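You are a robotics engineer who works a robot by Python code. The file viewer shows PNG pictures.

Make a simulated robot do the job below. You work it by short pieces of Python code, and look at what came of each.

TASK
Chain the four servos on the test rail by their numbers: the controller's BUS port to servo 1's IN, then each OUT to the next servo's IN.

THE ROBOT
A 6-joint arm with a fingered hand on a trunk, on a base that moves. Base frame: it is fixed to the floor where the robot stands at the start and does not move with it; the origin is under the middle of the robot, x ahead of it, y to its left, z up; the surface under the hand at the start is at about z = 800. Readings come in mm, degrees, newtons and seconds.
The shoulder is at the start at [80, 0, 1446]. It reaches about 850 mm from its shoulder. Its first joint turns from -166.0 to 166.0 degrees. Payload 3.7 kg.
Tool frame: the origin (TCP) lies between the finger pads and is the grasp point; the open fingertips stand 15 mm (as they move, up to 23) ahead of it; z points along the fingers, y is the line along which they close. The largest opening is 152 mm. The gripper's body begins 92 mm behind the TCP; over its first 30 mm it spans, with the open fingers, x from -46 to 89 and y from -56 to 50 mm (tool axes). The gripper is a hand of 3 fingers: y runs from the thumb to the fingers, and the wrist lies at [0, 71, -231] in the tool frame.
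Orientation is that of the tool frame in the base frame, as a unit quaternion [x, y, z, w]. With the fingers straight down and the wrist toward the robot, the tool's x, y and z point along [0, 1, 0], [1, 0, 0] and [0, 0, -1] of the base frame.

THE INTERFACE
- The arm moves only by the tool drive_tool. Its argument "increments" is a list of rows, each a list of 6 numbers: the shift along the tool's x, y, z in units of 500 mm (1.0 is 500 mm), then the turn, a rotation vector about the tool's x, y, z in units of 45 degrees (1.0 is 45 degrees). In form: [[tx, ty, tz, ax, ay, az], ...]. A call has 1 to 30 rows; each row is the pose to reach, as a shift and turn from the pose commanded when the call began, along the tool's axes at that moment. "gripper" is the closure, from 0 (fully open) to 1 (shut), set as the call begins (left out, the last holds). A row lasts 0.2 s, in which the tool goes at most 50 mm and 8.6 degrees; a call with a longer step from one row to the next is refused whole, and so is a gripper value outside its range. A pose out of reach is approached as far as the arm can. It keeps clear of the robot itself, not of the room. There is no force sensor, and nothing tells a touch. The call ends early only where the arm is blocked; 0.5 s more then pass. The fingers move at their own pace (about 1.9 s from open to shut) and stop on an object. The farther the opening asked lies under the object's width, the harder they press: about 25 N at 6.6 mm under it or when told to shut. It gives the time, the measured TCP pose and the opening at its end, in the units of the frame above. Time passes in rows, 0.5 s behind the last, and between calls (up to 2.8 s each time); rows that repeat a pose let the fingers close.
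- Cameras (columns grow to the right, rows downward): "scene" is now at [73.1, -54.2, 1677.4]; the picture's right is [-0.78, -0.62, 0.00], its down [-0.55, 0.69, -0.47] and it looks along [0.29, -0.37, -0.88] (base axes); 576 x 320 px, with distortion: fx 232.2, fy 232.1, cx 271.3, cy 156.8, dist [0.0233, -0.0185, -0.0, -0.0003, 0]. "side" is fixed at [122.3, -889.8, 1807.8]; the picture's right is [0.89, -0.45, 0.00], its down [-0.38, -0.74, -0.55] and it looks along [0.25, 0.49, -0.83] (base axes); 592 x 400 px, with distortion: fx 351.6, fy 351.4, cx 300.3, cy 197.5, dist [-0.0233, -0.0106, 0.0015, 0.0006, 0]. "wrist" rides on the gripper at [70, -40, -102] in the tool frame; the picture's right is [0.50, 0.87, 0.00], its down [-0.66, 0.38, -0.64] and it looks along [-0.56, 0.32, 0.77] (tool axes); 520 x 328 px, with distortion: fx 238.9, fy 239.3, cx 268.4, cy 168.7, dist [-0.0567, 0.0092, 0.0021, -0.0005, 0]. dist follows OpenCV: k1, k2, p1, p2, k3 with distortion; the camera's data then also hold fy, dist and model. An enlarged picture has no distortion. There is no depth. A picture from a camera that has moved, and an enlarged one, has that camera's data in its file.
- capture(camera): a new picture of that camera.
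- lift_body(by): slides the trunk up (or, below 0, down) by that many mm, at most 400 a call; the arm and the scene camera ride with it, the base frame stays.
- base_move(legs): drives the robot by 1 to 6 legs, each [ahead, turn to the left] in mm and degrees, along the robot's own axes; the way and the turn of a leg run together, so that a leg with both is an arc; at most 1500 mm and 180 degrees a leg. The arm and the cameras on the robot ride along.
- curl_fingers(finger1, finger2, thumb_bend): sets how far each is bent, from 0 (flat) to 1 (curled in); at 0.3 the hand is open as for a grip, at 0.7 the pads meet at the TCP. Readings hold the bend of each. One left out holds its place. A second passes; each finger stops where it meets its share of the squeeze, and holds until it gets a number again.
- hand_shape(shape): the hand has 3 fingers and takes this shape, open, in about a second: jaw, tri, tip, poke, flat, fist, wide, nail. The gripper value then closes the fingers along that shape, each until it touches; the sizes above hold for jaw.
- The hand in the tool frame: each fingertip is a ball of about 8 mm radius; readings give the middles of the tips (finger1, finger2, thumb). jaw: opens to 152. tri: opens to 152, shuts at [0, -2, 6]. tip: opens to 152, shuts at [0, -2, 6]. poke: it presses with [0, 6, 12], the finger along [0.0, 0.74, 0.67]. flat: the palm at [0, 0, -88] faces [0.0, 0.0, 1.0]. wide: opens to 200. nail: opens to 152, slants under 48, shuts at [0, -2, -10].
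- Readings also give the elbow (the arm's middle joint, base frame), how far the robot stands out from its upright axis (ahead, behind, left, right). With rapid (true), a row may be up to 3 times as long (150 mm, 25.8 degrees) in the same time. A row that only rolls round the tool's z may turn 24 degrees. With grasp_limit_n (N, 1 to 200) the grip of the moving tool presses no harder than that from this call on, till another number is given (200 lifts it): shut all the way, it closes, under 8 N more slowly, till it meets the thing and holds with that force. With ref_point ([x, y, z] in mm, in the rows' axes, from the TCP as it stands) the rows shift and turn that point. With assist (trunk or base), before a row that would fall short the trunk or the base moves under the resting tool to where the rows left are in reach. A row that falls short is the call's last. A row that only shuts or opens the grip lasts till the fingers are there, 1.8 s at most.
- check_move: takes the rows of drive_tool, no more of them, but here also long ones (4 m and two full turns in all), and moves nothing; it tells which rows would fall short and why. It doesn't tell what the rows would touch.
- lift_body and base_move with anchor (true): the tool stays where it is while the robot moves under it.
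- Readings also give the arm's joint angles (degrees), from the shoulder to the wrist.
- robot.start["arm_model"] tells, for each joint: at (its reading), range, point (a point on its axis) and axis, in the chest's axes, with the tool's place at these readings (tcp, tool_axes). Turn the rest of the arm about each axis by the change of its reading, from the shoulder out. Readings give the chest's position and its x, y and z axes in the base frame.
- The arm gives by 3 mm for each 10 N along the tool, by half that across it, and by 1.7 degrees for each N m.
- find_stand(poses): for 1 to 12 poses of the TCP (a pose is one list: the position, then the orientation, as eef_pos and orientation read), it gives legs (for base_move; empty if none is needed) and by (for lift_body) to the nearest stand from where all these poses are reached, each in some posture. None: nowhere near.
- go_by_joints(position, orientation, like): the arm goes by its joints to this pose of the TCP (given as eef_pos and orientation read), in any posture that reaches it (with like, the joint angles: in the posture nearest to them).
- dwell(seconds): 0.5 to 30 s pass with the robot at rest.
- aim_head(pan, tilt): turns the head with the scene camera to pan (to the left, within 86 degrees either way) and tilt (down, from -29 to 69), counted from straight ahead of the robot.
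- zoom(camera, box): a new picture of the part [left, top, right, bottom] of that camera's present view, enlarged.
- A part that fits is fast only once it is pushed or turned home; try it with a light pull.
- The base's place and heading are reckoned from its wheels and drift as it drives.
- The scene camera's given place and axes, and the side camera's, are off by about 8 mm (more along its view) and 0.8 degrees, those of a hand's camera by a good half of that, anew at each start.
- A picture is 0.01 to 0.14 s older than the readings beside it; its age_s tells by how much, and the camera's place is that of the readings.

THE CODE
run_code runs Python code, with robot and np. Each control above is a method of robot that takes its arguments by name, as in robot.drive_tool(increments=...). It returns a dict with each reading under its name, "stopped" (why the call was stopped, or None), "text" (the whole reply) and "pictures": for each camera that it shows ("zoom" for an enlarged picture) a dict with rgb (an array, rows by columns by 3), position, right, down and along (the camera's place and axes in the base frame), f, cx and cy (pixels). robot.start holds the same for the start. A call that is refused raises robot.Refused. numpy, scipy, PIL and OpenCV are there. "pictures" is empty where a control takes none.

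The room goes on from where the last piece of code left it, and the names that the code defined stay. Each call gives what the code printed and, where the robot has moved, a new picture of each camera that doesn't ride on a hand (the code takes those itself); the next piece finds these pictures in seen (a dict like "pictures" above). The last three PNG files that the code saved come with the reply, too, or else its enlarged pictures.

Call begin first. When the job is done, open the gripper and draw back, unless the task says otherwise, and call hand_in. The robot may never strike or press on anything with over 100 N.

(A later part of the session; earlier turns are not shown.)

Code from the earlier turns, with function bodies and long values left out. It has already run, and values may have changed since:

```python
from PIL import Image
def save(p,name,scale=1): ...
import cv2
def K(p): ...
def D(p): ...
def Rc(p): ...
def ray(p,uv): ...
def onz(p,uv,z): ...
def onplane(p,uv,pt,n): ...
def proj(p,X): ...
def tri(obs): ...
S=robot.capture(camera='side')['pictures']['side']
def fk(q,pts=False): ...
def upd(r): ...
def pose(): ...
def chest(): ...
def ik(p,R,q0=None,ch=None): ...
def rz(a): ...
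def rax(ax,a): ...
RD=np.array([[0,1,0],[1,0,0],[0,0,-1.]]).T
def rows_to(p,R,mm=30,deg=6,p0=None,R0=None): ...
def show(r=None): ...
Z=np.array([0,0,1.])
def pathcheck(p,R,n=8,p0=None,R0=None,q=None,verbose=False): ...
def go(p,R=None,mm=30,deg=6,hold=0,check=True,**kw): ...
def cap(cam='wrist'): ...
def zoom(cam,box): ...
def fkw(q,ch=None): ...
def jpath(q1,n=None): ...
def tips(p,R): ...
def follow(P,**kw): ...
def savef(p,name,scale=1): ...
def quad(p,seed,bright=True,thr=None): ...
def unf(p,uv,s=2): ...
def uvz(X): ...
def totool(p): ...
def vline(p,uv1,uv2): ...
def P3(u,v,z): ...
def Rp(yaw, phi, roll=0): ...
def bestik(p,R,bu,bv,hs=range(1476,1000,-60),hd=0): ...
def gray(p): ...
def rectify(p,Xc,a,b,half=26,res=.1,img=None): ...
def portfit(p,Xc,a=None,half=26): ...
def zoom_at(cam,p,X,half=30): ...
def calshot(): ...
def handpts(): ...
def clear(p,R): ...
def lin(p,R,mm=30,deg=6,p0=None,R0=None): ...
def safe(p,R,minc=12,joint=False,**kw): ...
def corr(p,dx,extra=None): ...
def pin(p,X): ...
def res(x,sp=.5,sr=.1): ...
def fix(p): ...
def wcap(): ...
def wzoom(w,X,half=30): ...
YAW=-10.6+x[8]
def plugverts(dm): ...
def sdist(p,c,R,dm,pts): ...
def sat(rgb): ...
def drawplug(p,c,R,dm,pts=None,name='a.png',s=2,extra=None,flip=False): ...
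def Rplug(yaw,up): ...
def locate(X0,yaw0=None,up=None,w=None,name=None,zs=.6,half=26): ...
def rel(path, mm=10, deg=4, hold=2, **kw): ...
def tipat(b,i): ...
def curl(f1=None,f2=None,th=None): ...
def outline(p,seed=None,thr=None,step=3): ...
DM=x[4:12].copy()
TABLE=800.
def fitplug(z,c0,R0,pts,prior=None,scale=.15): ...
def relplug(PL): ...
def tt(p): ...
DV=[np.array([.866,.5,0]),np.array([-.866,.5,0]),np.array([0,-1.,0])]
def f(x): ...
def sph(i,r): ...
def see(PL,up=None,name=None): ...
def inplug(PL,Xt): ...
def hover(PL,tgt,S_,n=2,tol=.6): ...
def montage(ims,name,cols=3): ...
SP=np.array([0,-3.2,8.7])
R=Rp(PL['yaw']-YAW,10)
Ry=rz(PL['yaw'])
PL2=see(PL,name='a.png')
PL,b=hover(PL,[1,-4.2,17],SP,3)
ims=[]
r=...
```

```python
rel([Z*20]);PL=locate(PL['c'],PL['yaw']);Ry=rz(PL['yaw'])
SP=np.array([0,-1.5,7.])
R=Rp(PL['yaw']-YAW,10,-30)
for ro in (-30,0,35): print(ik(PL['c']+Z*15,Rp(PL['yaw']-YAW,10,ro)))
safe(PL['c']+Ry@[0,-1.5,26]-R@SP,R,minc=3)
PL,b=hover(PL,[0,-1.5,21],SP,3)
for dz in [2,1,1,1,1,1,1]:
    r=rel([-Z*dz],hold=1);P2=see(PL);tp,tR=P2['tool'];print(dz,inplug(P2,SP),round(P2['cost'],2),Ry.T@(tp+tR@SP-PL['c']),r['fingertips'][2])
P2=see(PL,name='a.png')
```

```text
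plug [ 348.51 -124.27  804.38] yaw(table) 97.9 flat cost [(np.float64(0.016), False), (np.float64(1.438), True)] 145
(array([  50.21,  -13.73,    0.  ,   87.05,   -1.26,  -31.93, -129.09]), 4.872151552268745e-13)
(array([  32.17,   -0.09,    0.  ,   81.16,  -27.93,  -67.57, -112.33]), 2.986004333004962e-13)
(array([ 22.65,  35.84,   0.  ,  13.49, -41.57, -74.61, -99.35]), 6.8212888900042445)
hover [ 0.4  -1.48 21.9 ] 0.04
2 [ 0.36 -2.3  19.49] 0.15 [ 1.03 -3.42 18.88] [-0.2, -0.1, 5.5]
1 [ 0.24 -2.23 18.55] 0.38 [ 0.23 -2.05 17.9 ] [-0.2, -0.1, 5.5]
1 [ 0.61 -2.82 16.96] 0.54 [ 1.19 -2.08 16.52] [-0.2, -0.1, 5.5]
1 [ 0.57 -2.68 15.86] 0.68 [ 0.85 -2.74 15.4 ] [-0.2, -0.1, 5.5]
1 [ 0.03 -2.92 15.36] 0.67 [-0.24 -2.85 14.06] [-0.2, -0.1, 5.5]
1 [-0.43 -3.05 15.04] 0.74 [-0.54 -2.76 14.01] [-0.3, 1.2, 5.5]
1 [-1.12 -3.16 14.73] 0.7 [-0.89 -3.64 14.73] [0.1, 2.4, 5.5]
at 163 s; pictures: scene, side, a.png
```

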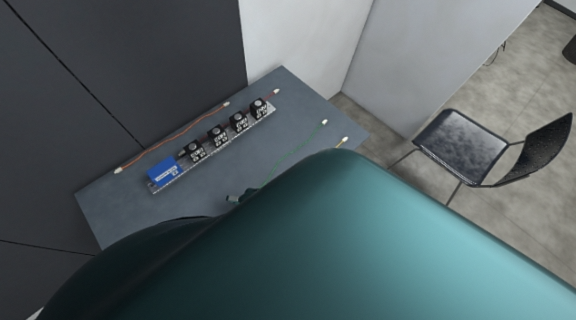

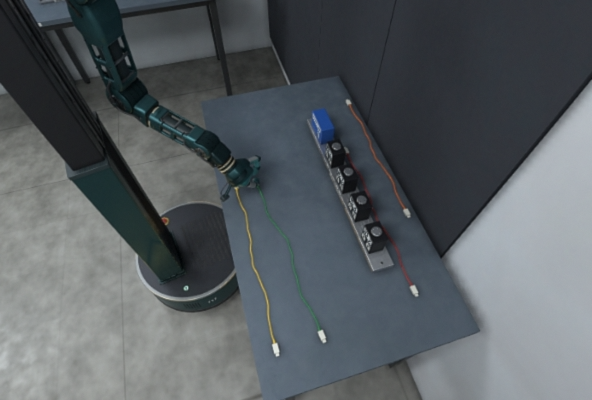

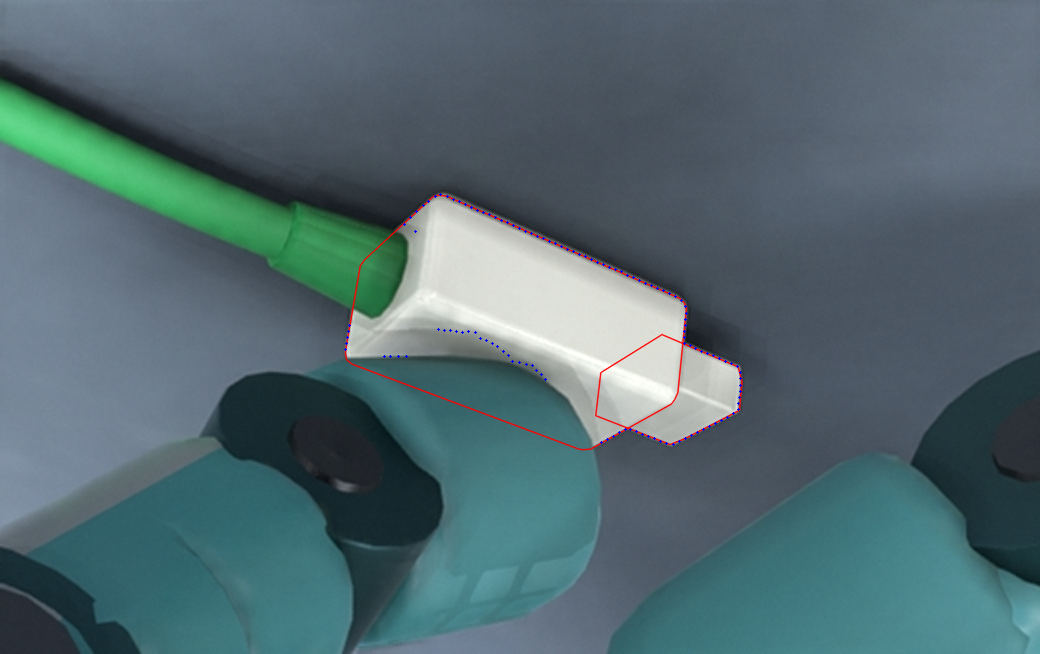

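```python
def seeroll(PL,c0,rolls,name=None):
    w=wcap();z=wzoom(w,c0,26);pts,m=outline(z,proj(z,c0));best=None
    for ro in rolls:
        R0=rz(PL['yaw'])@rax([1,0,0],ro);h=(abs(np.sin(np.radians(ro)))*DM[1]+abs(np.cos(np.radians(ro)))*DM[2])/2
        def pr(c,R,x): return np.r_[R[2,0]/.02,(c[2]-(abs(R[2,1])*(DM[1]-2)+abs(R[2,2])*(DM[2]-2))/2-1-TABLE)/1.,x[:3]/8]
        c,R,s=fitplug(z,np.r_[c0[:2],TABLE+h],R0,pts,pr,1.5);c,R,s=fitplug(z,c,R,pts,pr,.25)
        if best is None or s.cost<best[0]: best=(s.cost,c,R)
    cst,c,R=best
    return c,R,np.degrees(np.arctan2(R[2,1],R[2,2])),cst/len(pts),z
piv=PL['c']+Ry@[0,-5.9,-3.75];nose=Ry[:,0];ims=[];th=0
tp0=P2['tool'][0]-P2['c']+PL['c']+Z*1.0
for dth in [15,15,15,13]:
    a=piv+rax(nose,th)@(tp0-piv);path=[]
    for k in range(1,6):
        t=th+dth*k/5;path.append((piv+rax(nose,t)@(tp0-piv)-a+Ry@[0,-np.radians(t-th)*1.,0],rax(nose,t-th)))
    th+=dth;r=rel(path,hold=1)
    c,Rr,ro,cst,z=seeroll(PL,piv+rax(nose,th)@(PL['c']-piv),[0,th/2,th]);ims.append(z['rgb'])
    print(th,'plug roll',round(ro,1),Ry.T@(c-PL['c']),round(cst,2),r['fingertips'][2],clear(*pose()))
montage(ims,'a.png',2)
```

```text
15 plug roll 0.3 [ 0.63  0.23 -0.95] 0.56 [0.4, 0.5, 5.5] [ 10.26 222.81 433.81]
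30 plug roll 22.2 [ 1.35 -2.66  1.75] 0.3 [0.4, 0.5, 5.5] [ 11.17 199.26 409.61]
45 plug roll 70.6 [ 1.51 -3.    3.12] 2.71 [-0.1, -1.4, 6.6] [  3.26 167.51 347.77]
58 plug roll 88.1 [ 6.2  -2.72  2.99] 2.64 [-0.4, -0.1, 6.1] [  1.48 134.32 294.  ]
at 170 s; pictures: scene, side, a.png
```

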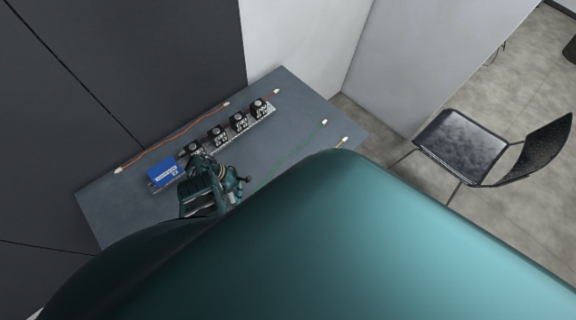

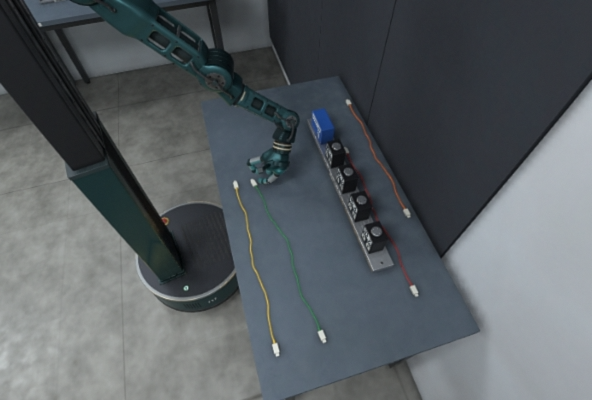

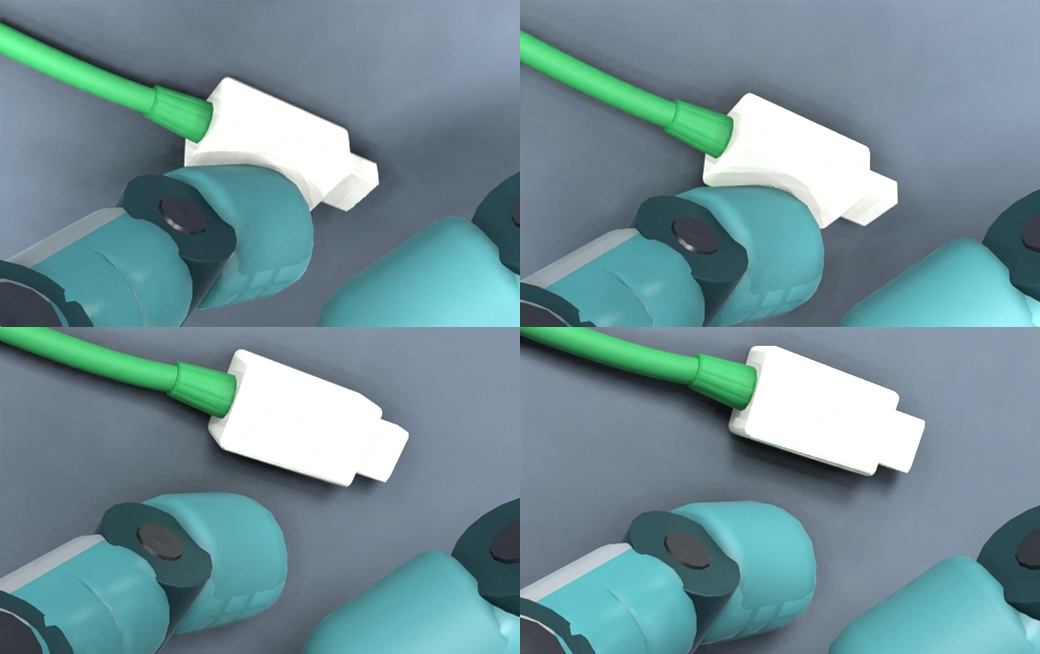

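```python
rel([Z*30]);safe(PL['c']+Z*70,Rp(PL['yaw']-YAW,5))
PL=locate(PL['c']+Ry@[0,3,0],PL['yaw'])
ims=[]
for sh in ['jaw','wide','flat']:
    upd(robot.hand_shape(shape=sh));r=upd(robot.dwell(seconds=2));print(sh,r['fingertips'],r['bend'],r['opening']);w=wcap();save(w,dict(jaw='a',wide='b',flat='c')[sh]+'.png',2)
print(onplane(tt(w),(79,80),[10,0,0],np.array([1.,0,0])),onplane(tt(w),(53,143),[10,0,0],np.array([1.,0,0])))
```

```text
plug [ 341.41 -123.34  805.17] yaw(table) 103.1 flat cost [(np.float64(0.011), False), (np.float64(1.618), True)] 157
jaw [[73.3, 40.9, 6.1], [-72.9, 41.8, 5.9], [0.4, -83.6, 6.7]] [0.3, 0.3, 0.3] 151.2
wide [[94.6, 55.3, -9.3], [-94.0, 54.2, -9.2], [0.8, -107.6, -11.7]] [0.08, 0.09, 0.04] 199.5
flat [[16.1, 8.7, 15.0], [-16.3, 9.4, 16.4], [0.6, 35.0, -11.4]] [0.61, 0.6, 0.77] 147.8
[ 10.   -80.59 -16.47] [ 10.   -69.48 -47.79]
at 181 s; pictures: scene, side, a.png, b.png, c.png
```

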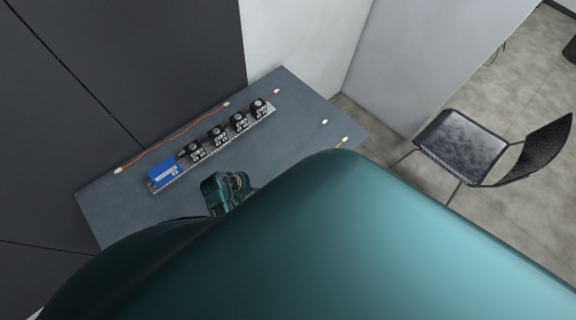

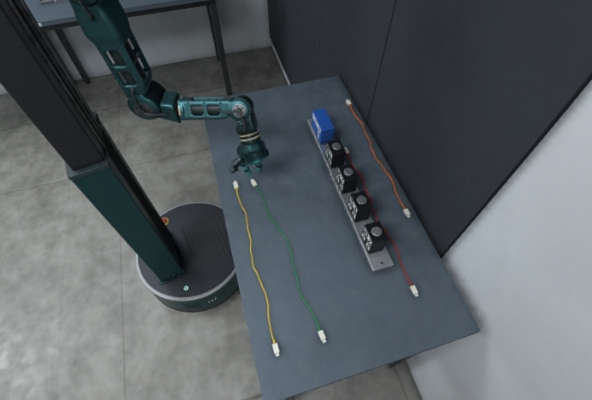

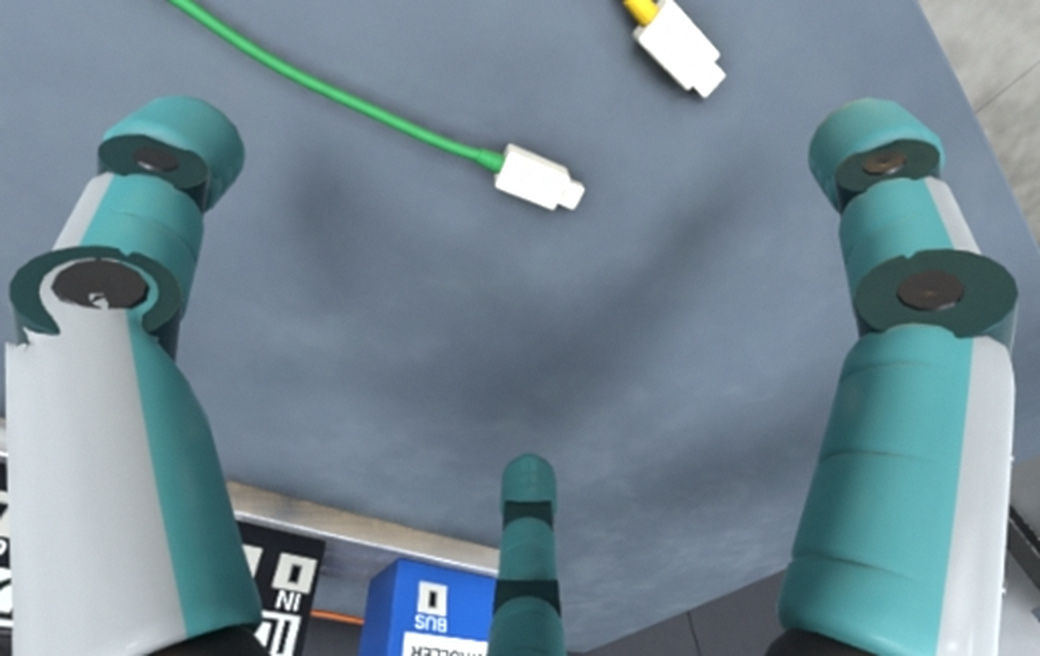

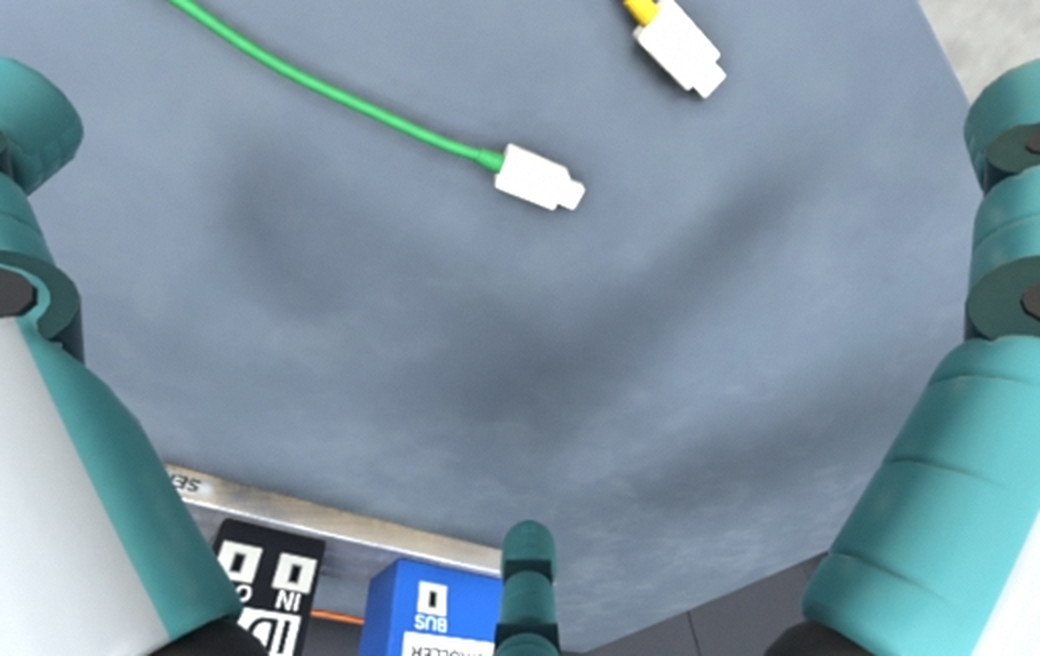

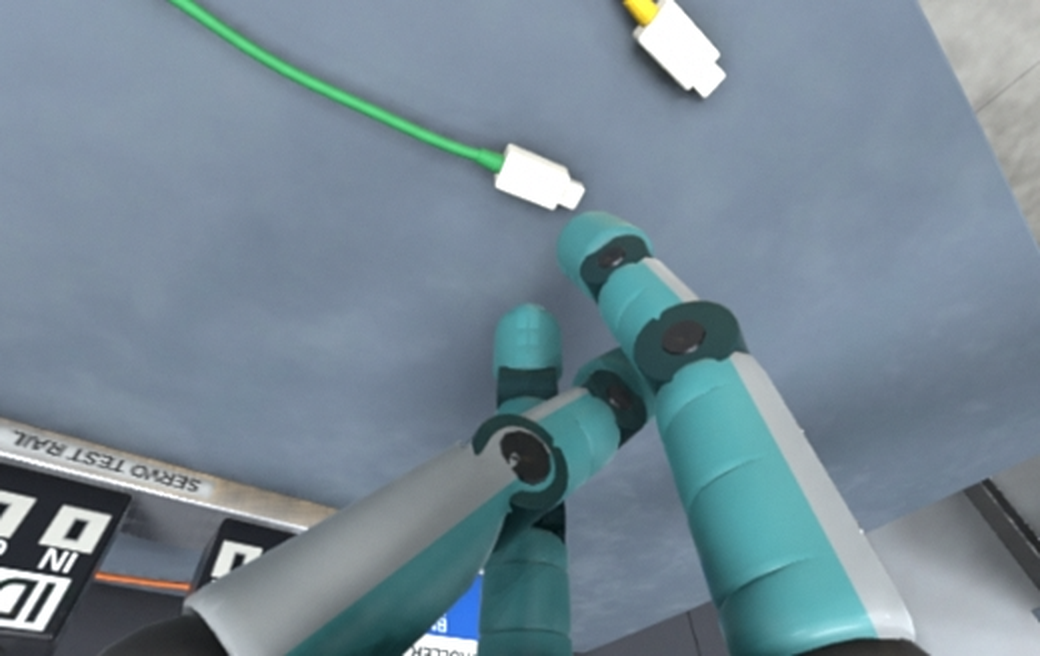

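```python
upd(robot.hand_shape(shape='jaw'));r=upd(robot.dwell(seconds=2));print(r['fingertips'])
Ry=rz(PL['yaw']);SJ=DV[1]*85+[0,0,6.5]
def Rroll(yaw,lean=5,sgn=1): return rz(yaw)@rax([1,0,0],lean*sgn)@rz(-30 if sgn>0 else 150)@RD
R=Rroll(PL['yaw']);print(Ry.T@R@DV[1])
safe(PL['c']+Ry@[0,-2.5,28]-R@SJ,R,minc=3)
PL,b=hover(PL,[0,-2.5,21],SJ,3)
for dz in [3,1,1,1,1,1,1]:
    r=rel([-Z*dz],hold=1);P2=see(PL);tp,tR=P2['tool'];print(dz,inplug(P2,SJ),round(P2['cost'],2),Ry.T@(tp+tR@SJ-PL['c']),r['fingertips'][1])
P2=see(PL,name='a.png')
```

```text
[[72.1, 42.3, 5.2], [-72.9, 42.4, 6.1], [-0.4, -85.0, 5.1]]
[ 0.   -1.   -0.09]
hover [ 0.6  -3.1  21.58] 0.1
3 [ 0.65 -3.27 18.42] 0.4 [-0.97 -3.   17.88] [-72.9, 42.4, 6.1]
1 [ 0.97 -3.43 16.63] 0.24 [ 0.4  -3.09 17.26] [-72.9, 42.4, 6.1]
1 [ 1.05 -2.05 15.59] 0.51 [ 0.87 -1.66 14.42] [-72.9, 42.4, 6.1]
1 [ 1.08 -1.77 14.35] 0.85 [-0.03 -1.44 14.22] [-72.9, 42.4, 6.1]
1 [ 0.94 -1.98 14.58] 0.71 [-0.19 -1.6  14.4 ] [-72.9, 42.4, 6.1]
1 [ 0.19 -2.48 13.46] 0.83 [-0.32 -2.8  12.96] [-72.9, 42.4, 6.1]
1 [ 0.58 -2.16 12.55] 0.9 [-0.05 -1.76 11.61] [-72.9, 42.4, 6.1]
at 190 s; pictures: scene, side, a.png
```

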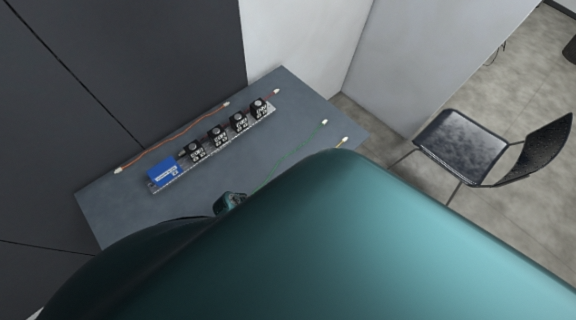

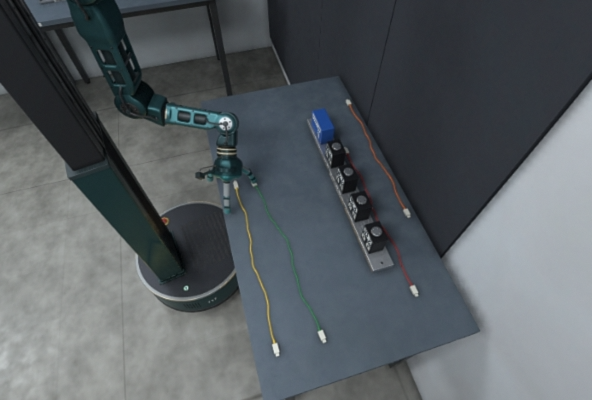

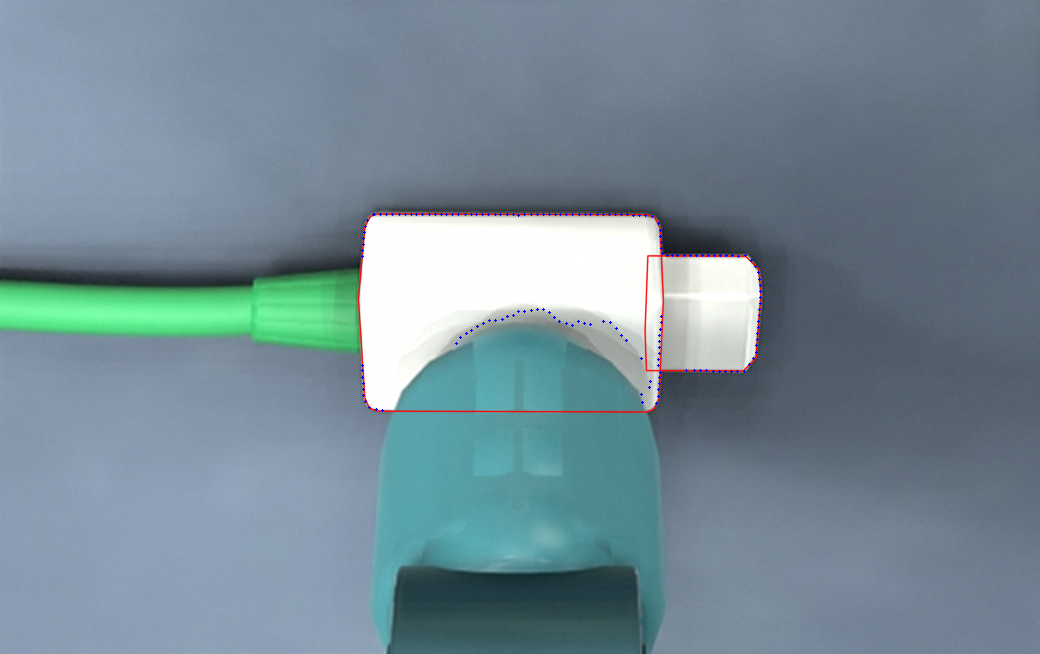

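```python
for dz in [1,1,1]:
    r=rel([-Z*dz],hold=1);P2=see(PL);tp,tR=P2['tool'];print(dz,inplug(P2,SJ),round(P2['cost'],2),Ry.T@(tp+tR@SJ-PL['c']),r['fingertips'][1])
P2=see(PL,name='a.png')
```

```text
1 [ 0.56 -2.03 11.92] 0.94 [ 0.29 -1.83 11.94] [-72.9, 42.4, 6.1]
1 [ 0.21 -2.46 12.19] 0.92 [-0.92 -2.51 11.54] [-72.9, 42.4, 6.1]
1 [ 0.19 -2.64 12.16] 0.93 [-0.56 -4.01 11.68] [-72.9, 42.4, 6.1]
at 192 s; pictures: scene, side, a.png
```

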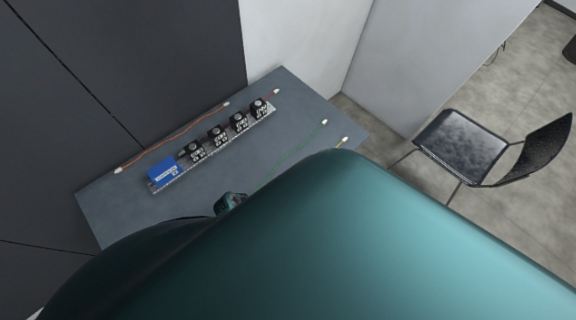

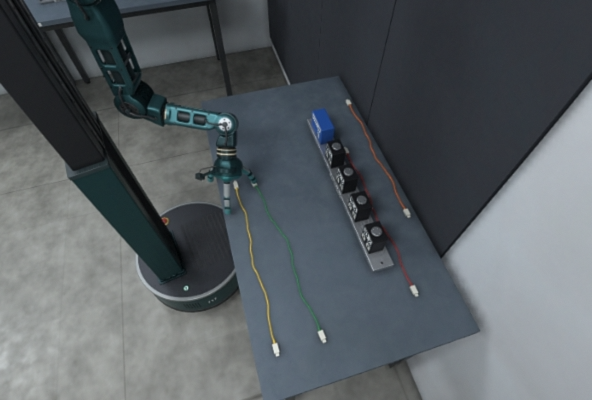

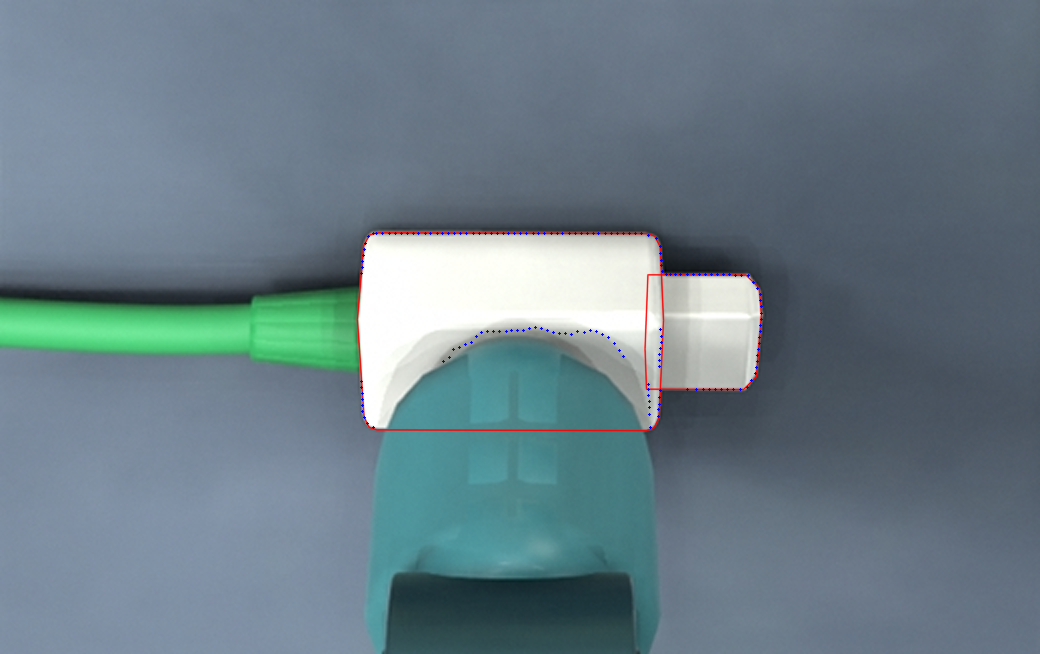

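```python
ims=[];box=[225,200,305,250]
for mv in [(0,-3,.5),(0,-3,.3),(0,-3,.3),(0,-3,.3),(0,-3,0),(0,-3,0),(0,-3,0),(0,-3,0),(0,-3,0)]:
    r=rel([Ry@np.array(mv,float)],mm=1.5,hold=0);z=zoom('wrist',[215,190,315,255]);ims.append(z['rgb']);a,B=pose();print(Ry.T@(a+B@SJ-PL['c']),r['fingertips'][1])
montage(ims,'a.png')
```

```text
[ 0.25 -3.66 12.37] [-71.8, 42.1, 6.0]
[-1.34 -6.84 11.16] [-73.1, 42.0, 6.7]
[-0.09 -9.17 11.4 ] [-71.7, 41.7, 6.4]
[ -0.61 -13.88  10.76] [-72.3, 42.5, 6.0]
[ -0.27 -16.81  11.06] [-74.3, 43.2, 6.1]
[ -0.44 -19.22   9.92] [-73.0, 41.9, 8.2]
[  0.86 -22.89  10.92] [-71.5, 41.0, 6.5]
[ -1.32 -26.26  10.36] [-72.7, 42.5, 6.5]
[ -0.71 -29.79   9.36] [-72.7, 42.5, 6.5]
at 200 s; pictures: scene, side, a.png
```

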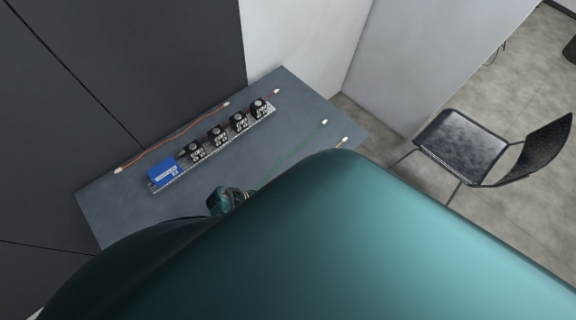

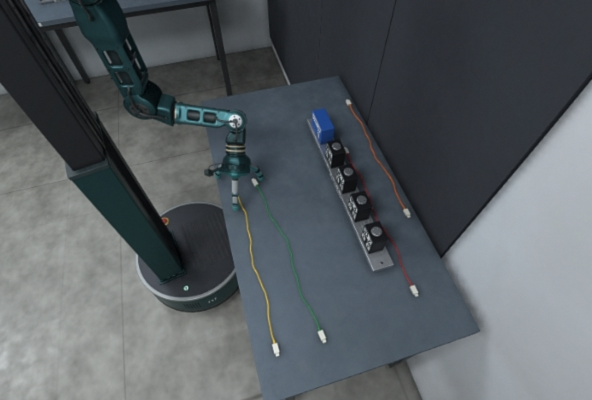

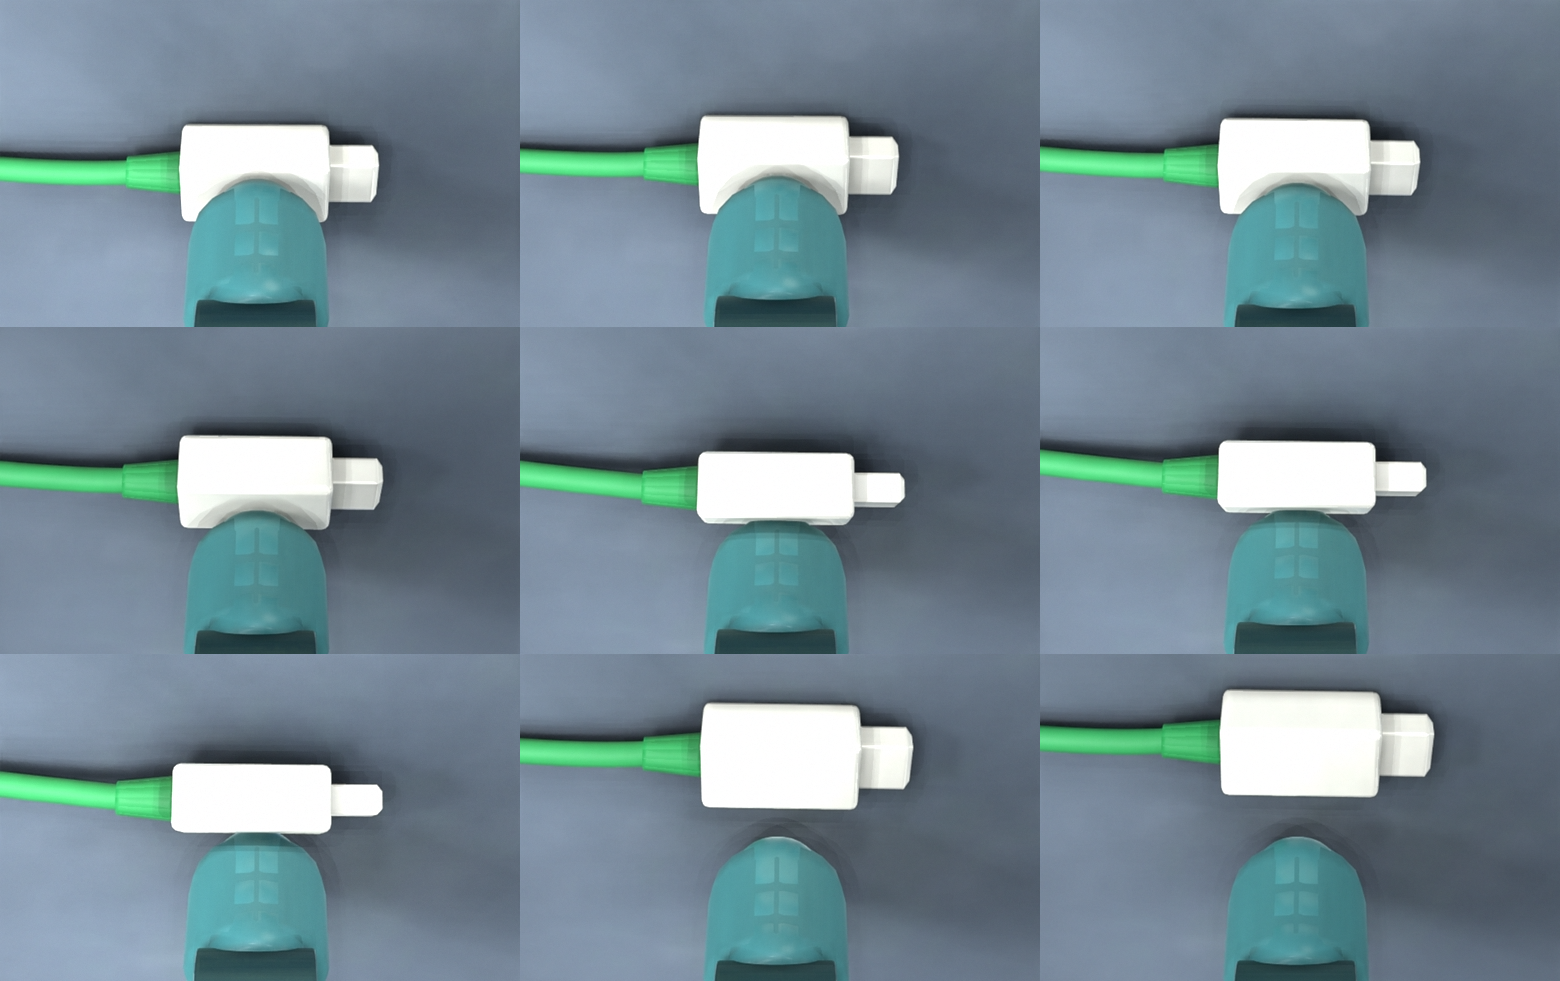

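```python
c_old=PL['c'].copy();rel([Z*14]);PL=locate(PL['c']+Ry@[0,-8,0],PL['yaw'],name='a.png');print(Ry.T@(PL['c']-c_old))
```

```text
plug [ 344.92 -122.13  805.2 ] yaw(table) 102.5 flat cost [(np.float64(0.006), False), (np.float64(0.099), True)] 173
[-0.24 -5.14  0.32]
at 201 s; pictures: scene, side, a.png
```

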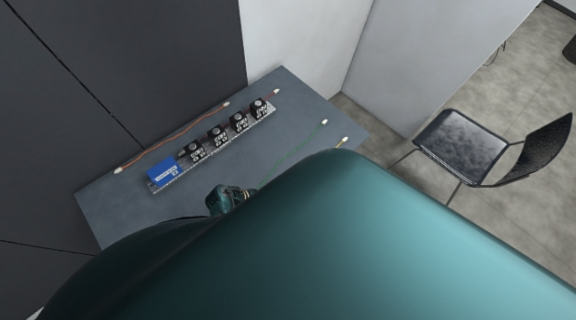

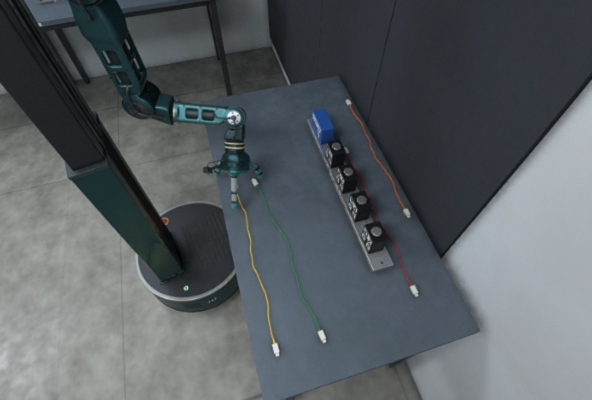

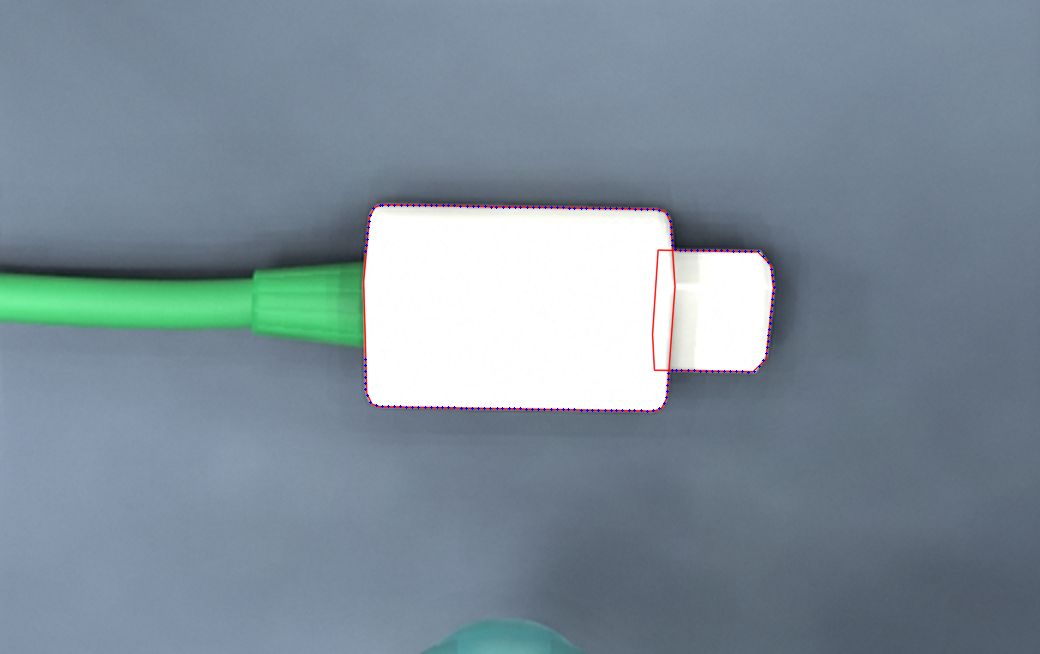

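```python
def stroke(PL,y0=-3.5,pre=2.0,path=((-6,.7),(-12,.7),(-16,-1),(-20,-3.5),(-24,-5),(-28,-4)),ZC=12.2):
    Ry=rz(PL['yaw']);b=inplug(PL,SJ);t=np.array([0,y0,19])
    rel([Z*max(0,20-b[2]),Ry@((t-b)*[1,1,0])+Z*max(0,20-b[2]),Ry@(t-b)])
    PL,b=hover(PL,[0,y0,17],SJ,3);Ry=rz(PL['yaw'])
    d0=np.array([0,y0-b[1],ZC-pre-b[2]])
    r=rel([Ry@(d0*[1,1,.6]),Ry@d0]+[Ry@(d0+[0,a,c]) for a,c in path]+[Ry@(d0+[0,path[-1][0]-3,8])],mm=14,hold=1)
    P2=locate(PL['c']+Ry@[0,-8,0],PL['yaw'],name='a.png');print('shift',Ry.T@(P2['c']-PL['c']));return P2
PL=stroke(PL)
```

```text
hover [-0.48 -3.63 17.31] 0.39
plug [ 349.8  -120.76  805.17] yaw(table) 102.0 flat cost [(np.float64(0.007), False), (np.float64(0.09), True)] 171
shift [ 0.61 -5.34  0.7 ]
at 205 s; pictures: scene, side, a.png
```

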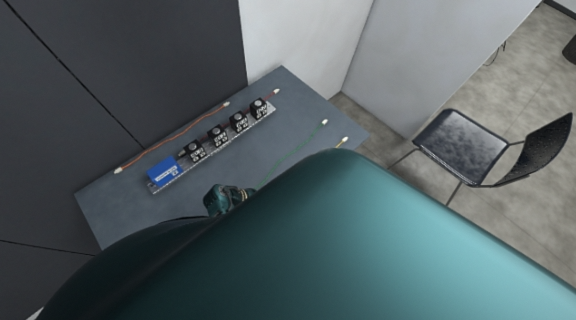

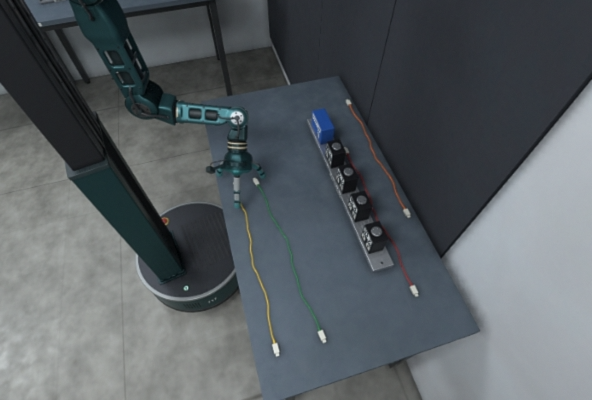

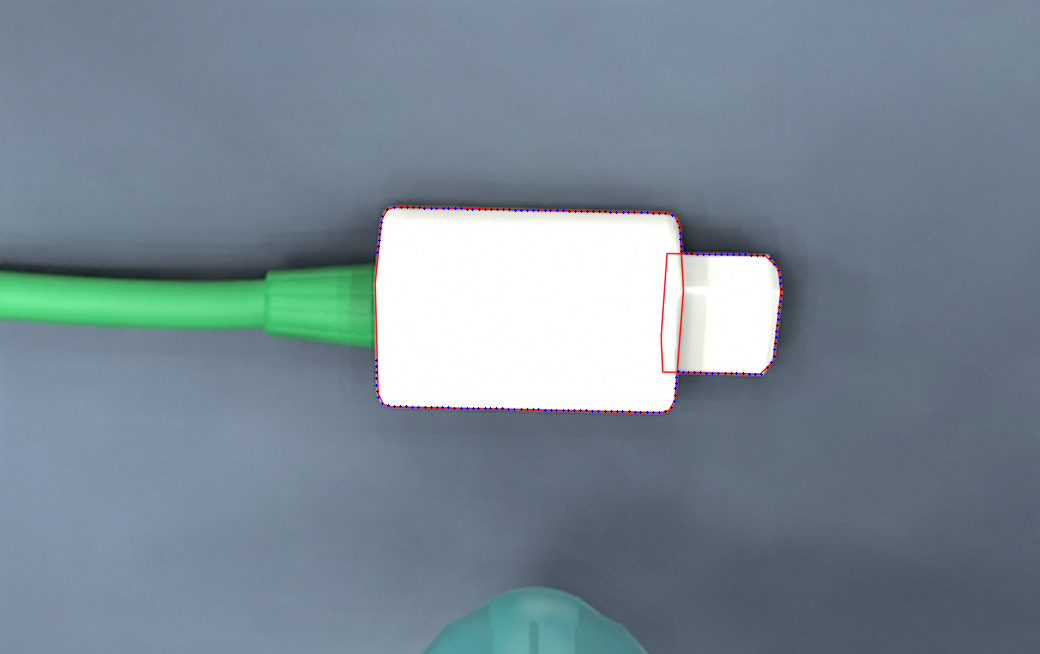

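```python
def tilt(PL,c0,guess):
    w=wcap();z=wzoom(w,c0,26);pts,m=outline(z,proj(z,c0));res=[]
    for ro in guess:
        R0=rz(PL['yaw'])@rax([1,0,0],ro);h=(abs(np.sin(np.radians(ro)))*DM[1]+abs(np.cos(np.radians(ro)))*DM[2])/2
        ys,xs=np.nonzero(m);c1=onz(z,(xs.mean(),ys.mean()),TABLE+h)-rz(PL['yaw'])@[2,0,0]
        def pr(c,R,x): return np.r_[R[2,0]/.02,(c[2]-(abs(R[2,1])*(DM[1]-2)+abs(R[2,2])*(DM[2]-2))/2-1-TABLE)/.7,x[:3]/8]
        c,R,s=fitplug(z,c1,R0,pts,pr,1.5);c,R,s=fitplug(z,c,R,pts,pr,.2);res.append((s.cost/len(pts),np.degrees(np.arctan2(R[2,1],R[2,2])),c,R))
    res.sort(key=lambda a:a[0]);return res,z
Ry=rz(PL['yaw']);b=inplug(PL,SJ);t=np.array([0,-4,20]);rel([Z*3,Ry@((t-b)*[1,1,0])+Z*3,Ry@(t-b)])
PL,b=hover(PL,[0,-4,17],SJ,3);Ry=rz(PL['yaw']);ims=[];c=PL['c']
for mv in [[(0,0,10.7-b[2]),(0,-6,11.4-b[2])],[(0,-5,0)],[(0,-3,-.5)],[(0,-2,-1)],[(0,-2,-1.3)],[(0,-2,-1.5)]]:
    r=rel([Ry@np.array(m_,float) for m_ in mv],mm=8,hold=0);res,z=tilt(PL,c,[5,25,50,70]);c=res[0][2];tp,tR=z['tool']
    print(Ry.T@(tp+tR@SJ-PL['c']),r['fingertips'][1],[(round(a,2),round(t_)) for a,t_,_,_ in res],Ry.T@(c-PL['c']))
    ims+=[z['rgb'],cv2.resize(zoom_at('side',S,PL['c']+[0,0,5],25)['rgb'],(520,328))]
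montage(ims,'a.png',4)
```

```text
hover [ 0.27 -3.48 17.44] 0.45
[ 1.1  -9.98 12.02] [-72.5, 42.0, 8.1] [(np.float64(0.8), 1), (np.float64(0.93), 79), (np.float64(1.11), 40), (np.float64(1.15), 46)] [ 0.43 -4.63 -0.17]
[ -0.26 -14.97  12.42] [-73.4, 41.7, 6.1] [(np.float64(0.45), 4), (np.float64(0.45), 4), (np.float64(0.61), 78), (np.float64(0.61), 78)] [-0.83 -8.79  0.47]
[  0.31 -18.14  11.67] [-73.4, 41.7, 6.1] [(np.float64(0.41), 14), (np.float64(0.41), 14), (np.float64(0.61), 67), (np.float64(0.61), 67)] [-0.24 -9.97  1.02]
[  0.12 -21.03  10.3 ] [-74.4, 43.2, 6.0] [(np.float64(0.25), 23), (np.float64(0.25), 23), (np.float64(0.44), 58), (np.float64(0.44), 58)] [ -0.6  -11.45   1.59]
[  0.84 -23.14   9.58] [-73.7, 41.8, 4.7] [(np.float64(0.03), 38), (np.float64(0.03), 38), (np.float64(0.03), 38), (np.float64(0.04), 43)] [  0.2  -12.26   2.86]
[ -0.05 -24.35   9.21] [-74.0, 43.1, 6.0] [(np.float64(0.03), 44), (np.float64(0.03), 44), (np.float64(0.05), 38), (np.float64(0.05), 38)] [ -0.25 -12.1    2.88]
Traceback (most recent call last):
  File "code43", line 15, in <module>
    montage(ims,'a.png',4)
    ~~~~~~~^^^^^^^^^^^^^^^
  File "code30", line 12, in montage
    Image.fromarray(np.vstack([np.hstack(ims[i:i+cols]) for i in range(0,len(ims),cols)]).astype('uint8')).save(name)
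                               ~~~~~~~~~^^^^^^^^^^^^^^^
ValueError: all the input array dimensions except for the concatenation axis must match exactly, but along dimension 0, the array at index 0 has size 327 and the array at index 1 has size 328
at 212 s; pictures: scene, side, 541_zoom.png, 544_zoom.png, 545_zoom.png
```

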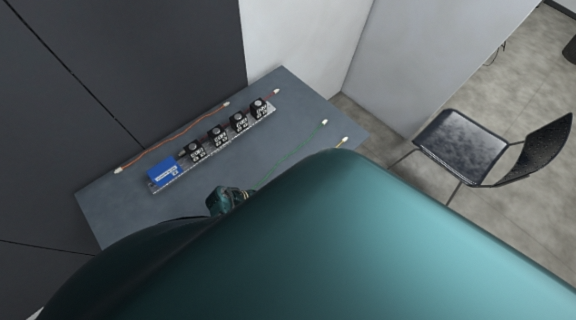

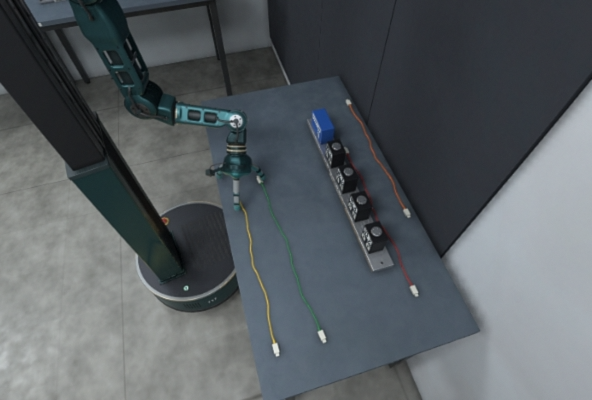

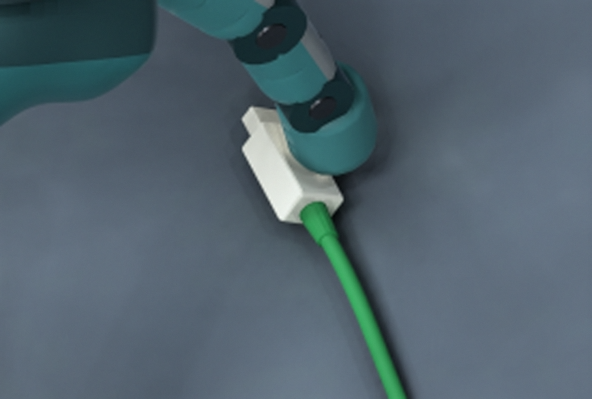

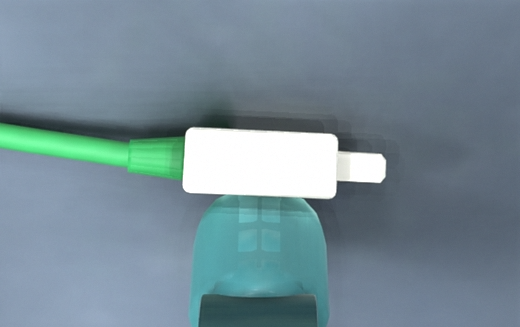

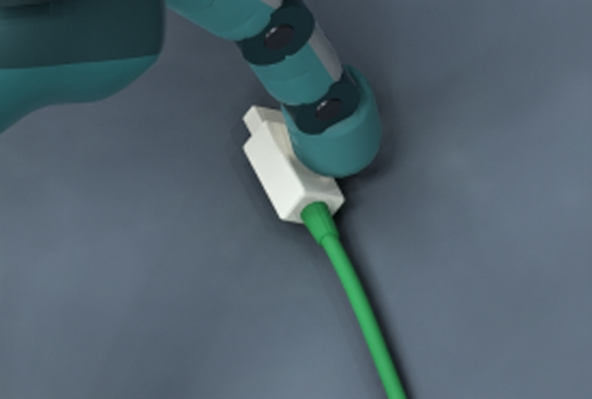

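```python
def montage(ims,name,cols=3):
    ims=[cv2.resize(i.astype('uint8'),(520,328)) for i in ims]
    while len(ims)%cols: ims.append(ims[0]*0)
    Image.fromarray(np.vstack([np.hstack(ims[i:i+cols]) for i in range(0,len(ims),cols)])).save(name)
ims=[]
for mv in [[(0,-2,-1.3)],[(0,-1.7,-1.5)],[(0,-1.7,-1.3)],[(0,-2,-.7)]]:
    r=rel([Ry@np.array(m_,float) for m_ in mv],mm=8,hold=0);res,z=tilt(PL,c,[5,35,55,80]);c=res[0][2];tp,tR=z['tool']
    print(Ry.T@(tp+tR@SJ-PL['c']),r['fingertips'][1],[(round(float(a),2),round(t_)) for a,t_,_,_ in res],Ry.T@(c-PL['c']))
    ims+=[z['rgb'],zoom_at('side',S,PL['c']+[0,0,5],25)['rgb']]
montage(ims,'a.png',4)
```

```text
[  0.1  -27.49   8.49] [-74.3, 42.3, 6.5] [(0.19, 42), (0.19, 42), (0.19, 42), (0.19, 42)] [ -0.07 -16.4    3.27]
[  0.24 -27.41   3.66] [-68.7, 39.8, 7.6] [(0.01, 1), (0.01, 1), (0.12, 84), (0.12, 84)] [ 0.81  1.63 -0.11]
[ -0.21 -29.07   1.86] [-72.7, 42.0, 7.0] [(0.02, 1), (0.02, 1), (0.14, 85), (0.14, 85)] [ 0.54  1.45 -0.92]
[ -0.35 -29.24   2.34] [-72.3, 42.5, 5.9] [(0.01, 1), (0.01, 1), (0.13, 86), (0.13, 86)] [ 0.43  2.58 -0.26]
at 215 s; pictures: scene, side
```

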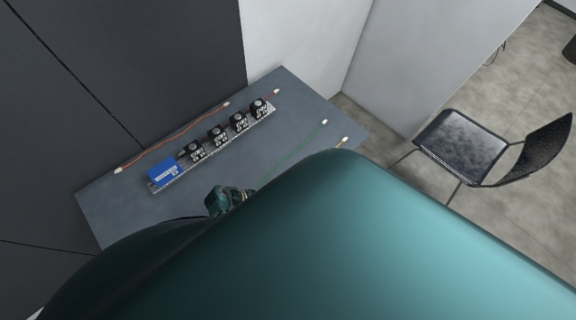

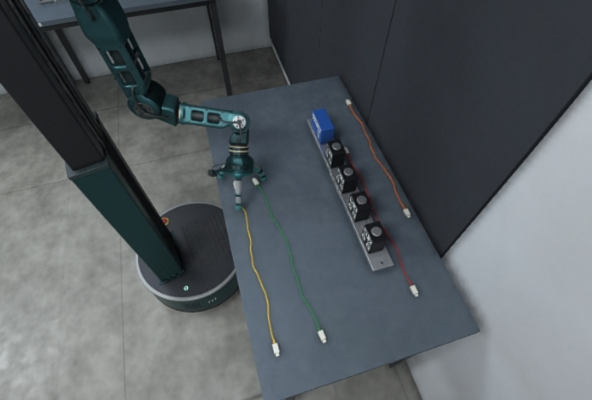

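```python
rel([Z*20]);import os;print(os.getcwd(),os.path.getsize('a.png'));montage(ims[:4],'b.png',2)
```

```text
/workdir/runs/start0 1285575
at 216 s; pictures: scene, side, b.png
```

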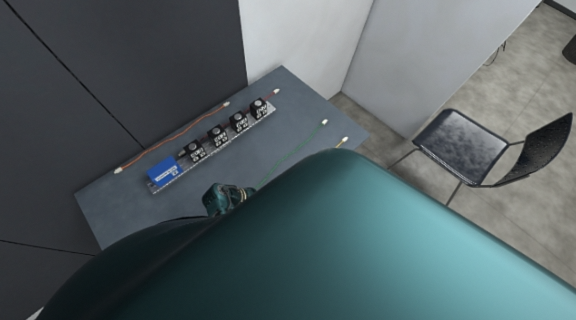

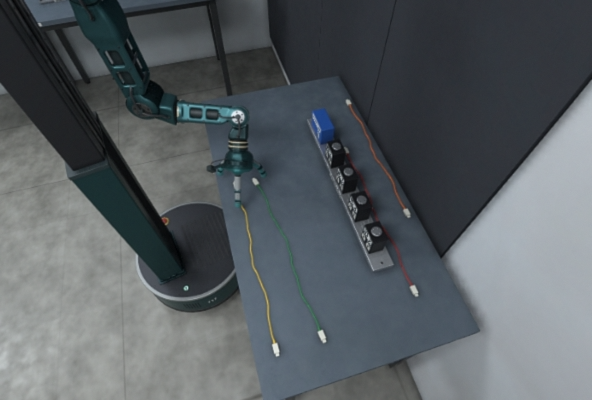

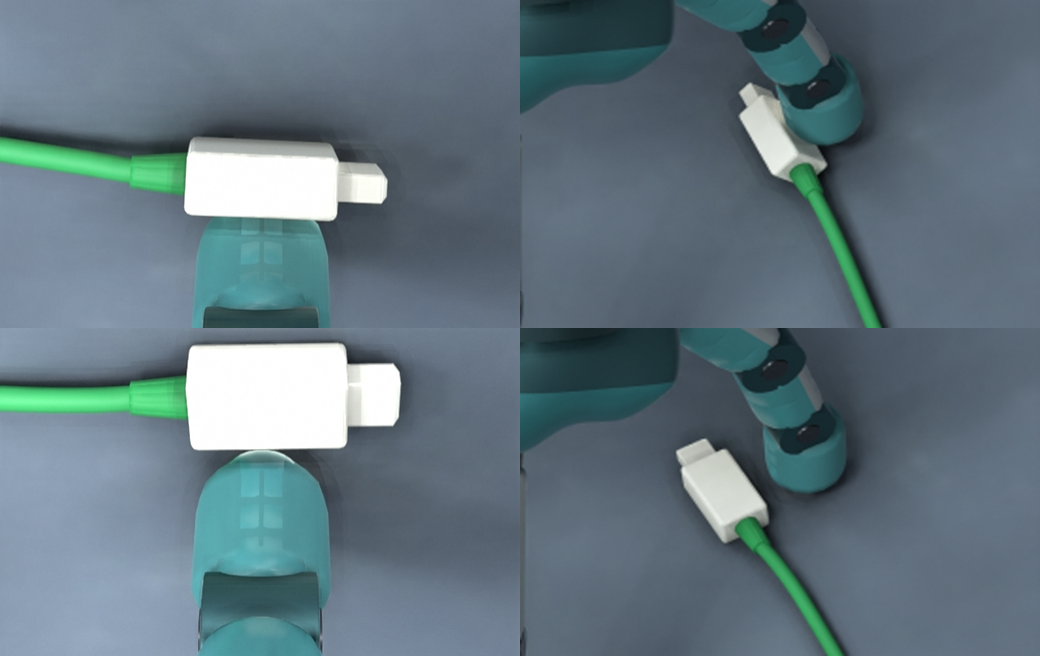

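```python
PL=locate(PL['c'],PL['yaw'],False)
Ry=rz(PL['yaw']);b=inplug(PL,SJ);t=np.array([0,-5,20]);rel([Ry@((t-b)*[1,1,0]),Ry@(t-b)])
PL,b=hover(PL,[0,-5,17],SJ,3);Ry=rz(PL['yaw']);ims=[];c=PL['c']
for mv in [[(0,-5-b[1],10.7-b[2]),(0,-11-b[1],10.2-b[2]),(0,-15-b[1],8.8-b[2])],[(0,-4,-1.2)],[(0,-3,-.6)],[(0,-3,-.2)],[(0,-3,0)],[(0,-4,0)]]:
    r=rel([Ry@np.array(m_,float) for m_ in mv],mm=8,hold=0);z=zoom('wrist',[215,190,315,255]);tp,tR=pose()
    print(Ry.T@(tp+tR@SJ-PL['c']),r['fingertips'][1])
    ims+=[z['rgb'],zoom_at('side',S,PL['c']+Ry@[0,-10,5],22)['rgb']]
montage(ims[1::2],'a.png',3);montage(ims[0::2],'b.png',3)
```

```text
plug [ 348.   -120.93  804.79] yaw(table) 104.9 flat cost [(np.float64(0.007), False)] 172
hover [-0.43 -5.41 17.71] 0.26
[ -0.86 -15.85   9.05] [-74.3, 42.5, 4.8]
[ -0.81 -18.34   8.28] [-74.2, 42.7, 6.0]
[ -0.45 -20.36   7.32] [-71.1, 41.1, 7.6]
[  0.54 -24.14   7.07] [-72.6, 42.4, 5.9]
[  0.46 -27.34   6.87] [-72.6, 42.4, 5.9]
[ -2.18 -31.2    6.11] [-72.6, 42.4, 5.9]
at 222 s; pictures: scene, side, a.png, b.png
```

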